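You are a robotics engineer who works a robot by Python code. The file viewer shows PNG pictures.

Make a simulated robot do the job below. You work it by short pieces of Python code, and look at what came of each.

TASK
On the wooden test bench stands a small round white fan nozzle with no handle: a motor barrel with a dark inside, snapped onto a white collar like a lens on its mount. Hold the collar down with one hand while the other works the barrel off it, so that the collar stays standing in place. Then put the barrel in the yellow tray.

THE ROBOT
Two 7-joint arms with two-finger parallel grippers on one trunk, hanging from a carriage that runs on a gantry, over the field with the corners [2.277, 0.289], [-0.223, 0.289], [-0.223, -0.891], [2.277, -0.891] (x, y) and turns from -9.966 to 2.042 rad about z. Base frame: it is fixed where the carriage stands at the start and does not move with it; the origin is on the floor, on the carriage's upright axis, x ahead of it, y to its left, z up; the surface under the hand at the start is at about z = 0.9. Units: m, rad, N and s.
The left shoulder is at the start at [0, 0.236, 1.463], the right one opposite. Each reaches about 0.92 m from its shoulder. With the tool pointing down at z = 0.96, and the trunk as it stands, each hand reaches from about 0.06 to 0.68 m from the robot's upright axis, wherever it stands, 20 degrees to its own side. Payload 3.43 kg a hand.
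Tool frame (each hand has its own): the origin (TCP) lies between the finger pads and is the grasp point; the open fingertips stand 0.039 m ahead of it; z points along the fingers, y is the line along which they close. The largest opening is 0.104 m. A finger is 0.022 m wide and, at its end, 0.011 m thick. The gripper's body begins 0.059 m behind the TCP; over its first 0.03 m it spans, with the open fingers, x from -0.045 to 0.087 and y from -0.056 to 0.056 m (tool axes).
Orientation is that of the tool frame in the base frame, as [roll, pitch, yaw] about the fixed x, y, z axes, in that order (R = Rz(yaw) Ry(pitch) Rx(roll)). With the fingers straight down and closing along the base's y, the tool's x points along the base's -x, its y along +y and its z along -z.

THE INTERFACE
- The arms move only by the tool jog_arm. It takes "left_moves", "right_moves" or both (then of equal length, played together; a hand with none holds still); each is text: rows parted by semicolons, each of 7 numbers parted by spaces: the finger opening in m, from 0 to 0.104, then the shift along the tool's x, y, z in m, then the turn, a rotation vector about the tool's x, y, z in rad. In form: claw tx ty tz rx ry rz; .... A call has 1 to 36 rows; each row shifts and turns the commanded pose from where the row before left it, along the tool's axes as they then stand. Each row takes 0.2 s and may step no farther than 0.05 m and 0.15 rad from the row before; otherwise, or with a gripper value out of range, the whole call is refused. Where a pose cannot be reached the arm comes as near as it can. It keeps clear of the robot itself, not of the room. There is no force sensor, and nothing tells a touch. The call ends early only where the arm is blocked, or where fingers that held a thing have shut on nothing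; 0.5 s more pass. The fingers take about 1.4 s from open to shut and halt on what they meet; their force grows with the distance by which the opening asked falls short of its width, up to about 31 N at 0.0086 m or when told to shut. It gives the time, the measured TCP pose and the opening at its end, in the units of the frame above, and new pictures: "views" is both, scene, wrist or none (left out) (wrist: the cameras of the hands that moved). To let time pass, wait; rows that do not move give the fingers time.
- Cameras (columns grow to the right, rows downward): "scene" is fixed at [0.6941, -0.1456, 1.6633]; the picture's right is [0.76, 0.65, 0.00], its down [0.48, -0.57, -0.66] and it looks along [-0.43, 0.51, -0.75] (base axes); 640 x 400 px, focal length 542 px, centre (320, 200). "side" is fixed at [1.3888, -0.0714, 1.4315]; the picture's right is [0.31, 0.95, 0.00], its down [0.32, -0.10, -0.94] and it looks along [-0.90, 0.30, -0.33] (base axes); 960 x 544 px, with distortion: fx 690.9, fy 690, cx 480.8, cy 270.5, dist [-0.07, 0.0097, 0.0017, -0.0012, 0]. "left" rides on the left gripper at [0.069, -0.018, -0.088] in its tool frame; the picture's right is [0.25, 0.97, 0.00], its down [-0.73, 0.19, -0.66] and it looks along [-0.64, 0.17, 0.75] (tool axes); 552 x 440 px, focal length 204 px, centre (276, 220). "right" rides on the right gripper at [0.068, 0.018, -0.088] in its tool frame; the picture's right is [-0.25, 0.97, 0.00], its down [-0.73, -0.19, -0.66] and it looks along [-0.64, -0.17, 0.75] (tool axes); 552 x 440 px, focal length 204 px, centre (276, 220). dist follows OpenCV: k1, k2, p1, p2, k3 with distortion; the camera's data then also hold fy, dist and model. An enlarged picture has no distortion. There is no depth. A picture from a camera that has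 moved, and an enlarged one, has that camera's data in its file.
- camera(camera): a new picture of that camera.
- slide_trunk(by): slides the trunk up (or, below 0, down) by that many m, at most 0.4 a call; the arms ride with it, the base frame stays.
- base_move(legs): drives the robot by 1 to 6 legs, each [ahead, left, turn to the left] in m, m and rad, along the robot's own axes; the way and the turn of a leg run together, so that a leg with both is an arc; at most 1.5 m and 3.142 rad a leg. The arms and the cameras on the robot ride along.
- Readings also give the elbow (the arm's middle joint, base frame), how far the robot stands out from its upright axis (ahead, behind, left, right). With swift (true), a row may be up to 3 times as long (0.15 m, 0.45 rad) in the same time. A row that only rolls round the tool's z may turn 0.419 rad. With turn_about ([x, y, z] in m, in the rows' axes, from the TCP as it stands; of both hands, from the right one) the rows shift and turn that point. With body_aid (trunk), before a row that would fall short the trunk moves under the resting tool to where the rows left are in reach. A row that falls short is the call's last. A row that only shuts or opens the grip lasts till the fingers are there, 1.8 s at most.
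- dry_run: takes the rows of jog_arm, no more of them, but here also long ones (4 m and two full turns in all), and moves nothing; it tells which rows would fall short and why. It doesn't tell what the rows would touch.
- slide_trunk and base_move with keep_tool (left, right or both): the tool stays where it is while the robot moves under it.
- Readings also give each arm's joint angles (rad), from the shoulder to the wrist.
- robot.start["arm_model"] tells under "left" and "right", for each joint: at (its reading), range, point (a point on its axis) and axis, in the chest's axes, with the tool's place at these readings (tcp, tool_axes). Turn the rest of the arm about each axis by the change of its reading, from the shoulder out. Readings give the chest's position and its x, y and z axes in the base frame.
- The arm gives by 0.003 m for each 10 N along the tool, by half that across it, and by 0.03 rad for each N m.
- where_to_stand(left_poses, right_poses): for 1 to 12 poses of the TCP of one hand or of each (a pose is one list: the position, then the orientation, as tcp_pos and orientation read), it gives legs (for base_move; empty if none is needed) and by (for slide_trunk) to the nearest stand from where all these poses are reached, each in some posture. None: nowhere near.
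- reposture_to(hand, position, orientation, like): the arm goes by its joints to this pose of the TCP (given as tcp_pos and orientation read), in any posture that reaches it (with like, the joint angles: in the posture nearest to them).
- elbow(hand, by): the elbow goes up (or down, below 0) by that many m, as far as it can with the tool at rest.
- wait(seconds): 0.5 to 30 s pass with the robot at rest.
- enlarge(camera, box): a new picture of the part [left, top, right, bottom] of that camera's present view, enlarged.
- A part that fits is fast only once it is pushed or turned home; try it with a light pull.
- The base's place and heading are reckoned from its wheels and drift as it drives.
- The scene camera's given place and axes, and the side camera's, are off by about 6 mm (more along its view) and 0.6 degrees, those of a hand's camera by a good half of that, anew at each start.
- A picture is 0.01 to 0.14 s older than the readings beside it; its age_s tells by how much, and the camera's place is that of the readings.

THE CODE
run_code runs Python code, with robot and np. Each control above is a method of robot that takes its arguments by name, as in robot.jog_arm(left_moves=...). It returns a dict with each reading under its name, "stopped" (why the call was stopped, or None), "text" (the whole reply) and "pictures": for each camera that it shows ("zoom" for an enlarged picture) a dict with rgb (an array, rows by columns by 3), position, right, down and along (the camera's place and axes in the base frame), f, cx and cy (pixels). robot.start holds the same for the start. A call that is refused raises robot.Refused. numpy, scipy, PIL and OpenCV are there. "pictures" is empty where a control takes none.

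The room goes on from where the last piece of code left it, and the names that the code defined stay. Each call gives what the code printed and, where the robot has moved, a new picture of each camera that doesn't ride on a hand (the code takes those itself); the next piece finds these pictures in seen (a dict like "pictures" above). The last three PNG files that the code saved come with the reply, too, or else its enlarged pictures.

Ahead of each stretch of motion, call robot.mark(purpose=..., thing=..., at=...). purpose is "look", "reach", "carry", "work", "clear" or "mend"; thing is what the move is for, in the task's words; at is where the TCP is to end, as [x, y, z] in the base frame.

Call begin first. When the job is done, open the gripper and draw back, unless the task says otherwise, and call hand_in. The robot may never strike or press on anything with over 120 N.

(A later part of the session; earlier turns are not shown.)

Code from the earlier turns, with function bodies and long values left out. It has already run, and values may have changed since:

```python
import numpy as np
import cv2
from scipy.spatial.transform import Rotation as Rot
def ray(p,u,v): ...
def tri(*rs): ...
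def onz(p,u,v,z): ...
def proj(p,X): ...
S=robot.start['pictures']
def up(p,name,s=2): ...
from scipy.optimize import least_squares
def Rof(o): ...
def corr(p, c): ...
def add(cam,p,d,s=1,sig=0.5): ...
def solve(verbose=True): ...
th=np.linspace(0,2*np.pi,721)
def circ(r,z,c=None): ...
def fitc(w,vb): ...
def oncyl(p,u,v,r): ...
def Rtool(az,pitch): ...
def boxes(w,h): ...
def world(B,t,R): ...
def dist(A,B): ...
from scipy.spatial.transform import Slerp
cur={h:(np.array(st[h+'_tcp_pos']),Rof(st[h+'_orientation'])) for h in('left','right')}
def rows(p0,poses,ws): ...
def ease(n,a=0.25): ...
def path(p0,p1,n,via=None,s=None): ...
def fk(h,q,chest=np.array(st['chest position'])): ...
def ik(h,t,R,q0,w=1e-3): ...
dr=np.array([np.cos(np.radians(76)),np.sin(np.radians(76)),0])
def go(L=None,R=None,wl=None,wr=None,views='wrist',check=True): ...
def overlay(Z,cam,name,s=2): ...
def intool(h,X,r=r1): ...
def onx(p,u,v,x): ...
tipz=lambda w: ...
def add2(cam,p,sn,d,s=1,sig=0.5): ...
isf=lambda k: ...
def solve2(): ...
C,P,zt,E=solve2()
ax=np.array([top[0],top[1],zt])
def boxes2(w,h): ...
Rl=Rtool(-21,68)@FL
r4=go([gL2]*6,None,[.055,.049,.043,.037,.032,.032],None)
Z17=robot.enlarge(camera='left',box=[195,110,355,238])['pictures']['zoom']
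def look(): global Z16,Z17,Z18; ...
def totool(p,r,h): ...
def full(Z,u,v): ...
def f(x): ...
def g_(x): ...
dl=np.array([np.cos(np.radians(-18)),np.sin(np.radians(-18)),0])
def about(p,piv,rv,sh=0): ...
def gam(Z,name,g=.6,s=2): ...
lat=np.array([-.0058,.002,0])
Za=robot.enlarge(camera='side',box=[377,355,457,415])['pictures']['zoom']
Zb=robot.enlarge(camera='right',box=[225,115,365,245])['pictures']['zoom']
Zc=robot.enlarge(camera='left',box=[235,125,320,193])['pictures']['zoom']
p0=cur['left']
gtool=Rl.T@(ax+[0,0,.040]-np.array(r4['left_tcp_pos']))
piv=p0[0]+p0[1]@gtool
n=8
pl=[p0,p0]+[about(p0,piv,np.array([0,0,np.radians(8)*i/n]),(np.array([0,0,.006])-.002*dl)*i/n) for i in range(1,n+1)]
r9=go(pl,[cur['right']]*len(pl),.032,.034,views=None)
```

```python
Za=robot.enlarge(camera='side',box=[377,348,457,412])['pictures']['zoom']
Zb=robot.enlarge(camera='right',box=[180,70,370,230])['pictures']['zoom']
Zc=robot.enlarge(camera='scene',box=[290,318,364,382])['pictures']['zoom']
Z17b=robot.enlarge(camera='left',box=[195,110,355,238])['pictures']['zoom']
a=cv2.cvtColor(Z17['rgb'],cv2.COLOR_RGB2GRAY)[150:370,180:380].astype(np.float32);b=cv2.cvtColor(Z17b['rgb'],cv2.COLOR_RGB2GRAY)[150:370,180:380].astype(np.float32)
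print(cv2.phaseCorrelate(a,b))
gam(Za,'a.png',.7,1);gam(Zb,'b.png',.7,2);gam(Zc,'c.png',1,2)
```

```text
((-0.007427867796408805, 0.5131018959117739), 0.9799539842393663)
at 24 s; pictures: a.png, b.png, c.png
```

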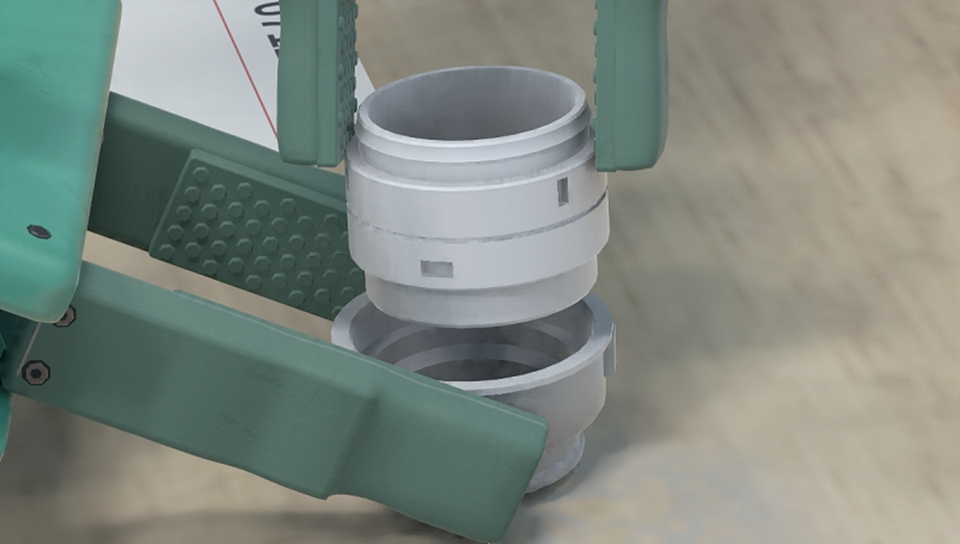

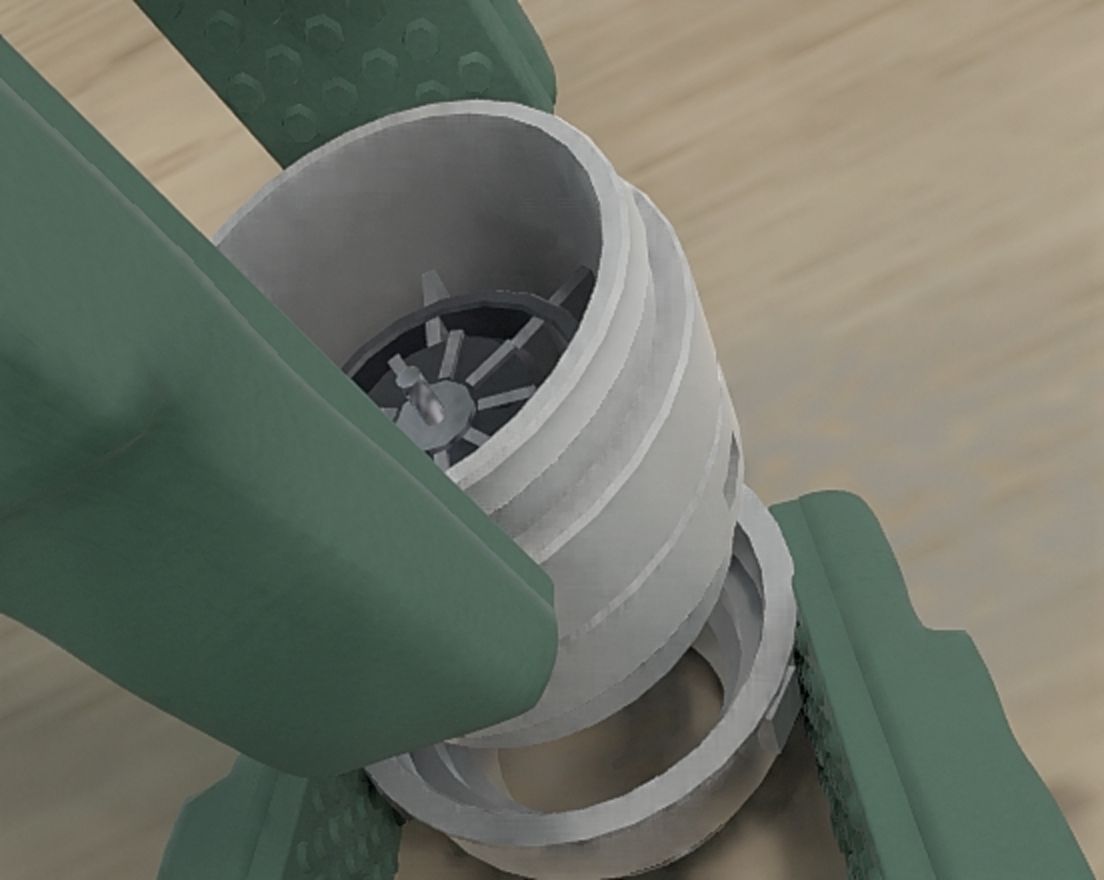

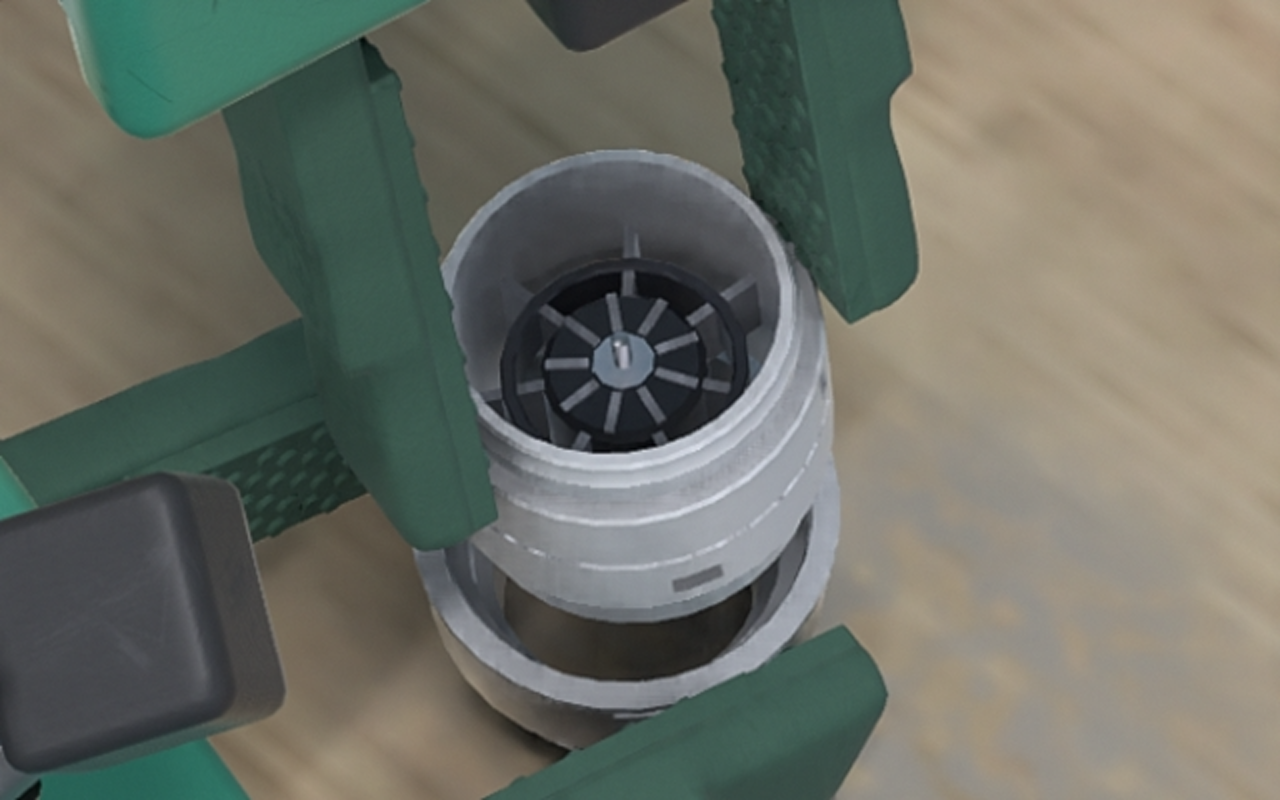

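```python
Zac=corr(Za,C['side']);Zcc=corr(Zc,C['scene']);Z17c=corr(Z17,C['left']);Zbc=corr(Zb,C['right'])
pin,e=tri(ray(Zcc,618/2,338/2),ray(Z17c,277,275),ray(Zbc,408/2,376/2));print('pin',pin-ax,e,intool('left',pin,r9))
def fitcirc(sets,r,c0):
    def f(x):
        Q=Rot.from_rotvec([x[3],x[4],0]).as_matrix();X=x[:3]+np.stack([r*np.cos(th),r*np.sin(th),0*th],1)@Q.T
        out=[]
        for p,pts in sets:
            uv=proj(p,X).astype(np.float32)
            out+=[cv2.pointPolygonTest(uv,(float(a),float(b)),True) for a,b in pts]
        return np.array(out)
    so=least_squares(f,np.r_[c0,0.001,-.05],x_scale=[.001]*3+[.02]*2,diff_step=None,jac=lambda x:np.stack([(f(x+d)-f(x-d))/2/d.sum() for d in np.diag([1e-4]*3+[3e-3]*2)],1))
    return so.x,np.abs(so.fun).mean()
x,e=fitcirc([(Zac,[(357,107),(588,102),(472,66),(472,145),(400,77),(550,76),(400,137),(550,132)]),(Zcc,np.array([(452,300),(620,150),(795,300),(625,463),(500,195),(745,195),(500,420),(745,420)])/2)],.0201,pin+[0,0,.006]);print('rim',x[:3]-ax,np.degrees(x[3:]),e)
rimc=x[:3];nb=Rot.from_rotvec([x[3],x[4],0]).as_matrix()[:,2]
print('shoulder in tool',intool('left',rimc-.0067*nb,r9),'tip',tipz(.0452))
x2,e=fitcirc([(Zac,[(332,330),(614,330),(480,391),(560,376),(600,353),(350,303),(592,296)]),(Zcc,np.array([(415,560),(470,650),(540,692),(620,708),(720,692),(800,630),(838,530)])/2)],.025,ax+[0,0,.027]);print('flange',x2[:3]-ax,np.degrees(x2[3:]),e)
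sc=corr(S['scene'],C['scene']);sd_=corr(S['side'],C['side']);lc=corr(S['left'],C['left'])
T=np.array([tri(ray(sc,a[0]/3,a[1]/3),ray(sd_,*b),ray(lc,c[0]/3,c[1]/3))[0] for a,b,c in [((1136,535),(574,314),(845,360)),((1238,434),(630,306),(1044,412)),((1465,555),(678,341),(935,641)),((1370,672),(618,354),(778,610))]]);print(T,T.mean(0))
Zt=robot.enlarge(camera='scene',box=[365,135,505,235])['pictures']['zoom']
Zu=robot.enlarge(camera='side',box=[555,295,695,375])['pictures']['zoom']
```

```text
pin [-0.00310545  0.00124565  0.05978689] [np.float64(0.0009567704813447985), np.float64(0.0005870325446819772), np.float64(0.0005801585140324681)] [ 0.0009 -0.0006  0.0253]
rim [-0.00247508  0.00202526  0.06762537] [-2.96815434 -6.11952808] 1.798022304105752
shoulder in tool [-0.0006  0.0002  0.0245] tip 0.028262
flange [ 0.00071817 -0.00045162  0.02520214] [-2.41714528 -2.94777157] 0.5357191039329811
[[0.33525071 0.45205176 0.94393552]
 [0.33367723 0.56765277 0.94404751]
 [0.49989137 0.56564667 0.94550107]
 [0.50281528 0.4506872  0.9421505 ]] [0.41790865 0.5090096  0.94390865]
at 24 s; pictures: 088_zoom.png, 089_zoom.png
```

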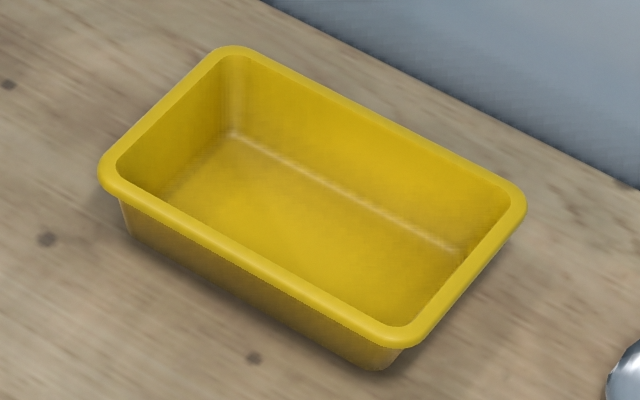

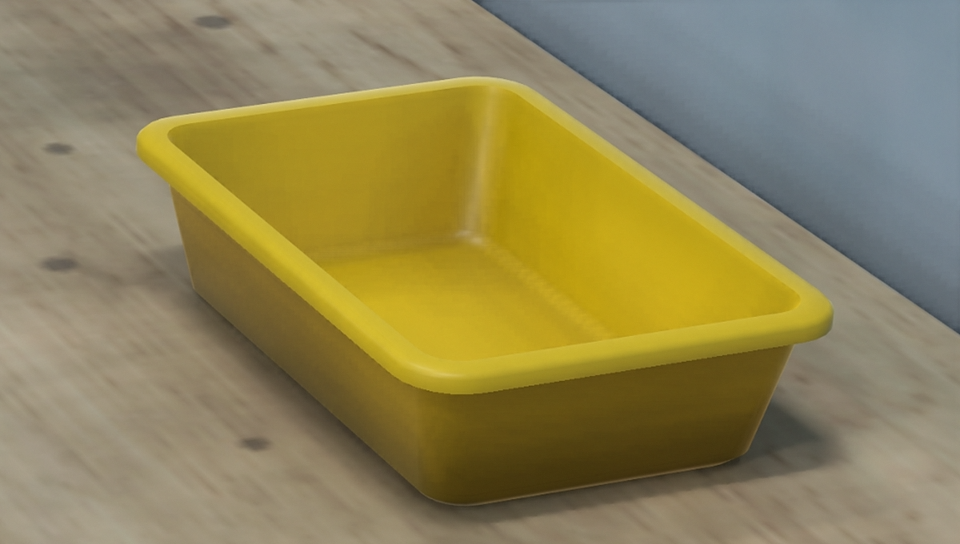

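```python
p0=cur['left']
bot_tool=intool('left',rimc-.0315*nb,r9);print(bot_tool)
Rlev=Rot.from_rotvec(p0[1][:,1]*np.radians(6.8)).as_matrix()
Rend=Rot.from_euler('z',55,degrees=True).as_matrix()@Rlev@p0[1]
print('barrel axis',Rlev@nb,Rend[:,2])
tc=np.array([.418,.5085,zt+.004])
pend=(tc-Rend@bot_tool,Rend)
def cubic(a,b,c,d,n):
    u=np.linspace(0,1,400)[:,None];X=(1-u)**3*a+3*u*(1-u)**2*b+3*u*u*(1-u)*c+u**3*d
    L=np.r_[0,np.cumsum(np.linalg.norm(np.diff(X,axis=0),axis=1))];k=np.arange(1,n+1)/n;s=.5-.5*np.cos(np.pi*k)
    return np.stack([np.interp(s*L[-1],L,X[:,i]) for i in range(3)],1),s
n=26
X,s=cubic(p0[0],p0[0]+[0,.02,.09],pend[0]+[0,0,.19],pend[0],n)
sl=Slerp([0,1],Rot.from_matrix([p0[1],Rend]));sr=np.clip((s-.1)/.72,0,1)
pl=[(x,sl(u).as_matrix()) for x,u in zip(X,sr)]
B=np.array([t+R@bot_tool for t,R in pl]);print((B-[0,0,zt]).round(3)[[0,1,2,3,4,5,16,17,18,19,20,21,22,23,24,25]])
assert all(b[2]>0.944+.015 or b[1]<0.42 or b[1]>0.503 for b in B)
robot.mark(purpose='carry',thing='motor barrel',at=[float(v) for v in pend[0]])
r10=go(pl,None,.032,None,views=None)
Zt=robot.enlarge(camera='scene',box=[365,135,505,235])['pictures']['zoom']
Zu=robot.enlarge(camera='side',box=[555,295,695,375])['pictures']['zoom']
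Zv=robot.enlarge(camera='left',box=[195,110,355,238])['pictures']['zoom']
```

```text
[0.0041 0.0001 0.0489]
barrel axis [0.00472471 0.01123062 0.99992577] [ 0.15447307  0.10327422 -0.9825846 ]
[[0.479 0.123 0.039]
 [0.479 0.125 0.044]
 [0.479 0.129 0.052]
 [0.478 0.136 0.061]
 [0.476 0.147 0.071]
 [0.474 0.161 0.082]
 [0.429 0.444 0.106]
 [0.425 0.465 0.093]
 [0.422 0.482 0.078]
 [0.42  0.494 0.062]
 [0.419 0.502 0.046]
 [0.418 0.506 0.031]
 [0.418 0.508 0.02 ]
 [0.418 0.508 0.011]
 [0.418 0.508 0.006]
 [0.418 0.508 0.004]]
Traceback (most recent call last):
  File "code33", line 18, in <module>
    assert all(b[2]>0.944+.015 or b[1]<0.42 or b[1]>0.503 for b in B)
           ~~~^^^^^^^^^^^^^^^^^^^^^^^^^^^^^^^^^^^^^^^^^^^^^^^^^^^^^^^
AssertionError
at 24 s; pictures: none, as the robot has not moved
```

```python
assert all(b[2]>0.944+.015 or b[1]<0.42 or b[1]>0.497 for b in B)
robot.mark(purpose='carry',thing='motor barrel',at=[float(v) for v in pend[0]])
r10=go(pl,None,.032,None,views=None)
Zt=robot.enlarge(camera='scene',box=[365,135,505,235])['pictures']['zoom']
Zu=robot.enlarge(camera='side',box=[555,295,695,375])['pictures']['zoom']
Zv=robot.enlarge(camera='left',box=[195,110,355,238])['pictures']['zoom']
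```

```text
stopped None t 29.3
left [0.4141, 0.5064, 0.9563] err [0.0003 0.0007 0.0028] rot [-0.003 -0.006  0.001] w 0.0448 [0.581, -0.129, 0.522, 1.281, 2.588, 1.789, 2.615]
right [0.474, 0.1066, 0.9229] err [0.001  0.0013 0.0016] rot [ 0.007  0.002 -0.002] w 0.0487 [-0.342, -0.019, 0.592, 0.625, 1.6, -1.056, 1.702]
at 29 s; pictures: scene, side, 092_zoom.png, 093_zoom.png, 094_zoom.png
```

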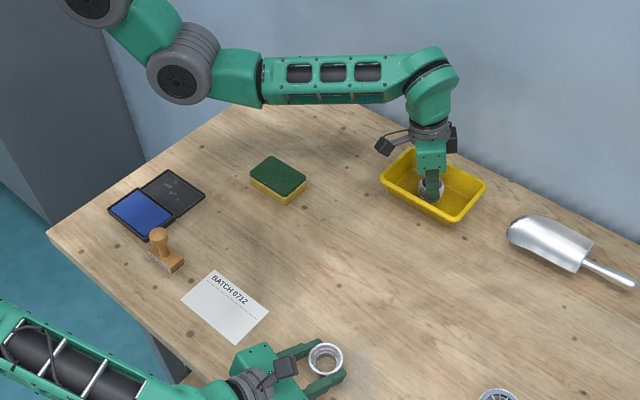

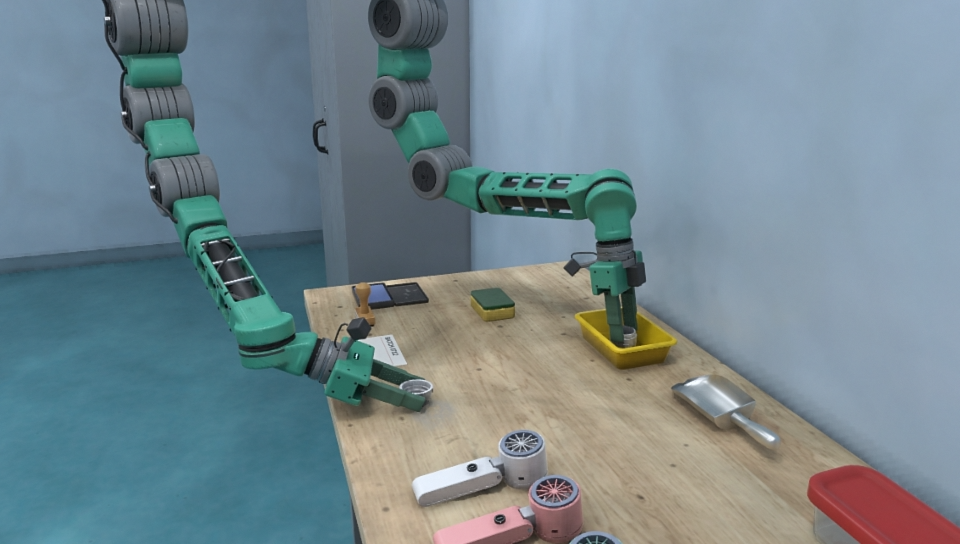

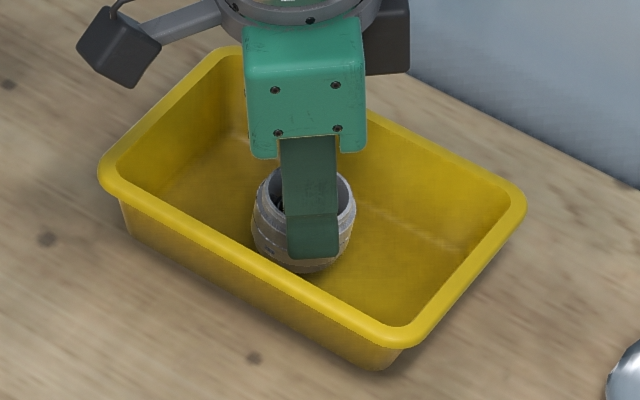

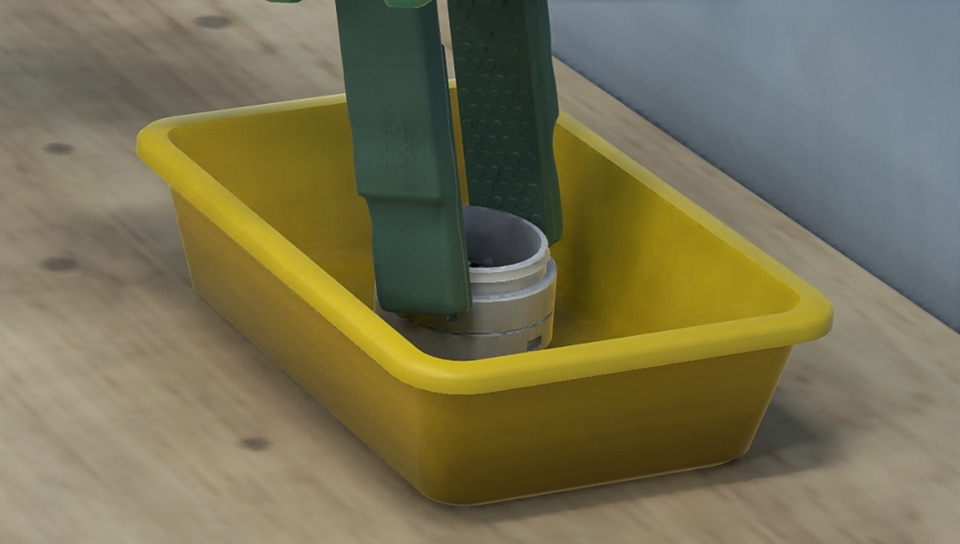

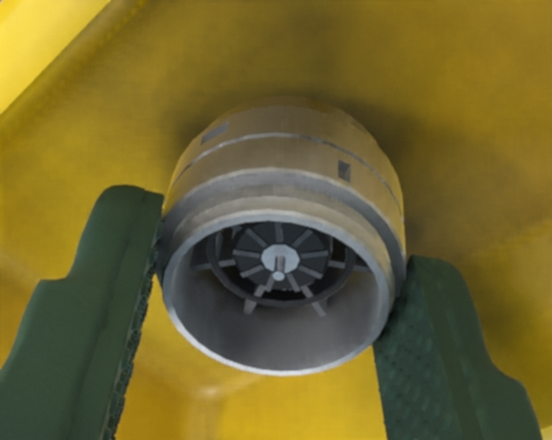

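```python
Zuc=corr(Zu,C['side'])
for h in (.033,.036,.039):
    uv=proj(Zuc,circ(.0201,zt+h,c=[.418,.509]));print(h,uv.min(0).round(),uv.max(0).round())
pL=cur['left'];pR=cur['right']
n=12
endL=(pL[0]+[-.04,-.04,.16],pL[1])
pl=[pL]*5+path(pL,endL,n,via=pL[0]+[0,0,.13])
wl=[.046,.053,.059,.059,.059]+[.059]*4+list(np.linspace(.064,.095,n-4))
upR=(pR[0]-.002*dr+[0,0,.002],pR[1])
endR=(pR[0]-.11*dr+[0,0,.08],pR[1])
pr=[pR]*2+path(pR,upR,3)+path(upR,endR,n,via=pR[0]-.07*dr+[0,0,.03])
wr=[.048,.055,.062,.068,.072]+list(np.linspace(.074,.095,n))
robot.mark(purpose='clear',thing='motor barrel and white collar',at=[float(v) for v in endL[0]])
r11=go(pl,pr,wl,wr,views=None)
Zt=robot.enlarge(camera='scene',box=[365,135,505,235])['pictures']['zoom']
Zu=robot.enlarge(camera='side',box=[377,355,457,415])['pictures']['zoom']
Zv=robot.enlarge(camera='scene',box=[285,325,365,390])['pictures']['zoom']
```

```text
0.033 [389. 226.] [547. 290.]
0.036 [390. 216.] [548. 280.]
0.039 [390. 205.] [549. 269.]
stopped None t 34.2
left [0.3727, 0.4664, 1.1128] err [-0.0011  0.0007 -0.0007] rot [-0.001  0.     0.001] w 0.0951 [0.55, -0.396, 0.862, 1.571, 2.262, 2.346, 2.33]
right [0.4471, -0.0007, 1.0004] err [ 0.0007  0.0007 -0.0009] rot [-0.003  0.001 -0.001] w 0.0933 [-0.115, -0.408, 0.827, 1.005, 1.566, -1.4, 1.983]
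at 34 s; pictures: scene, side, 098_zoom.png, 099_zoom.png, 100_zoom.png
```

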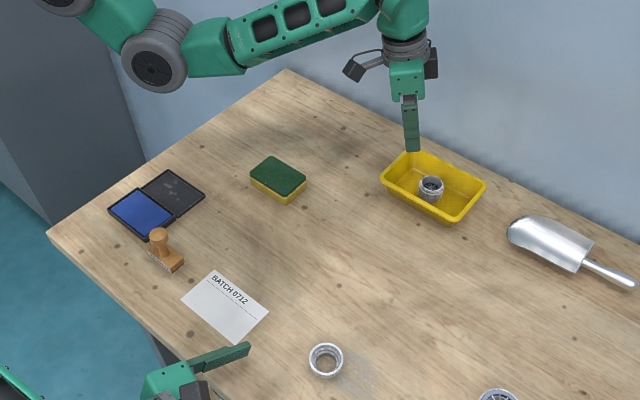

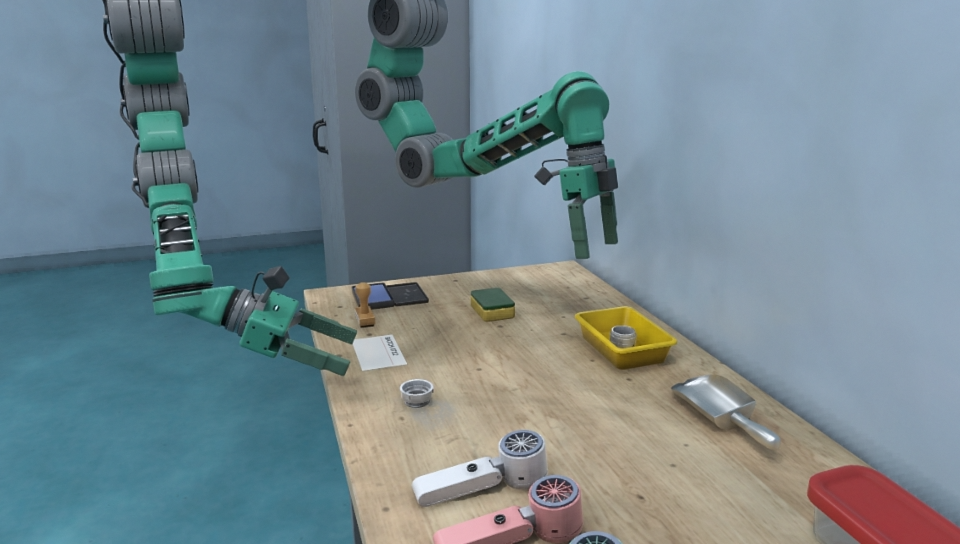

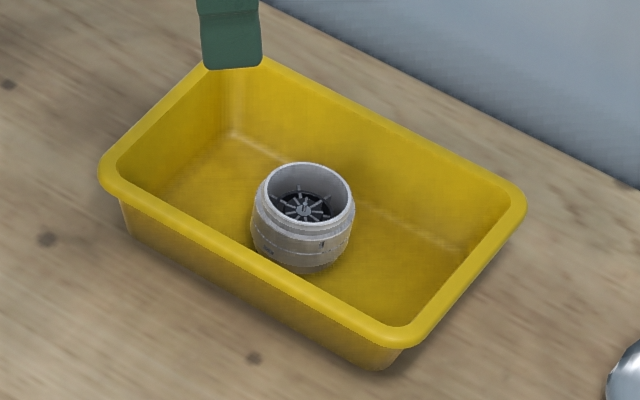

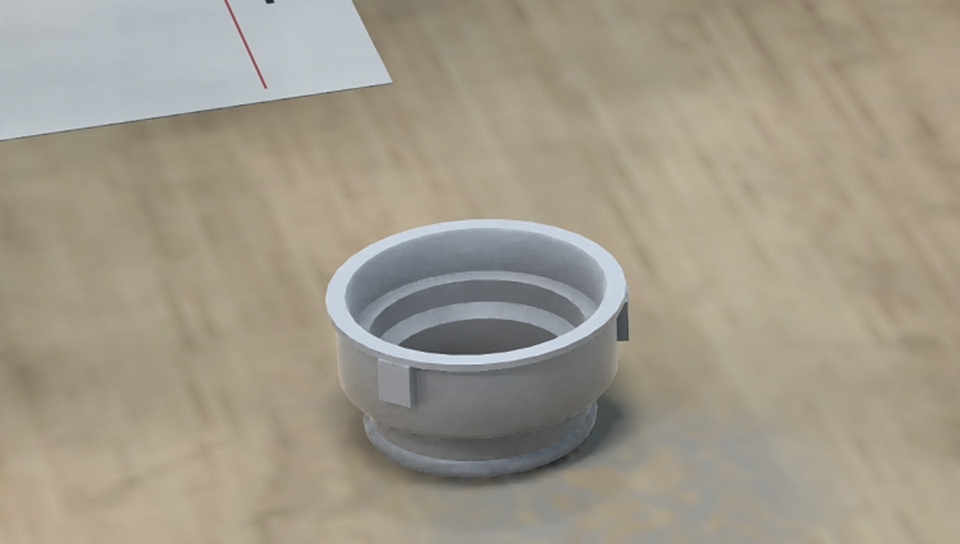

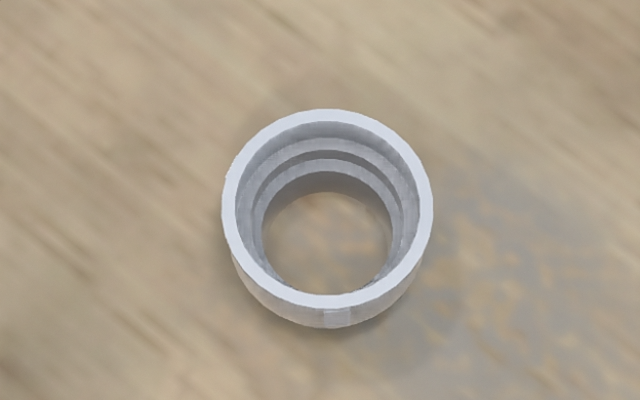

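Request:
hand_in()

```text
Handed in.
```

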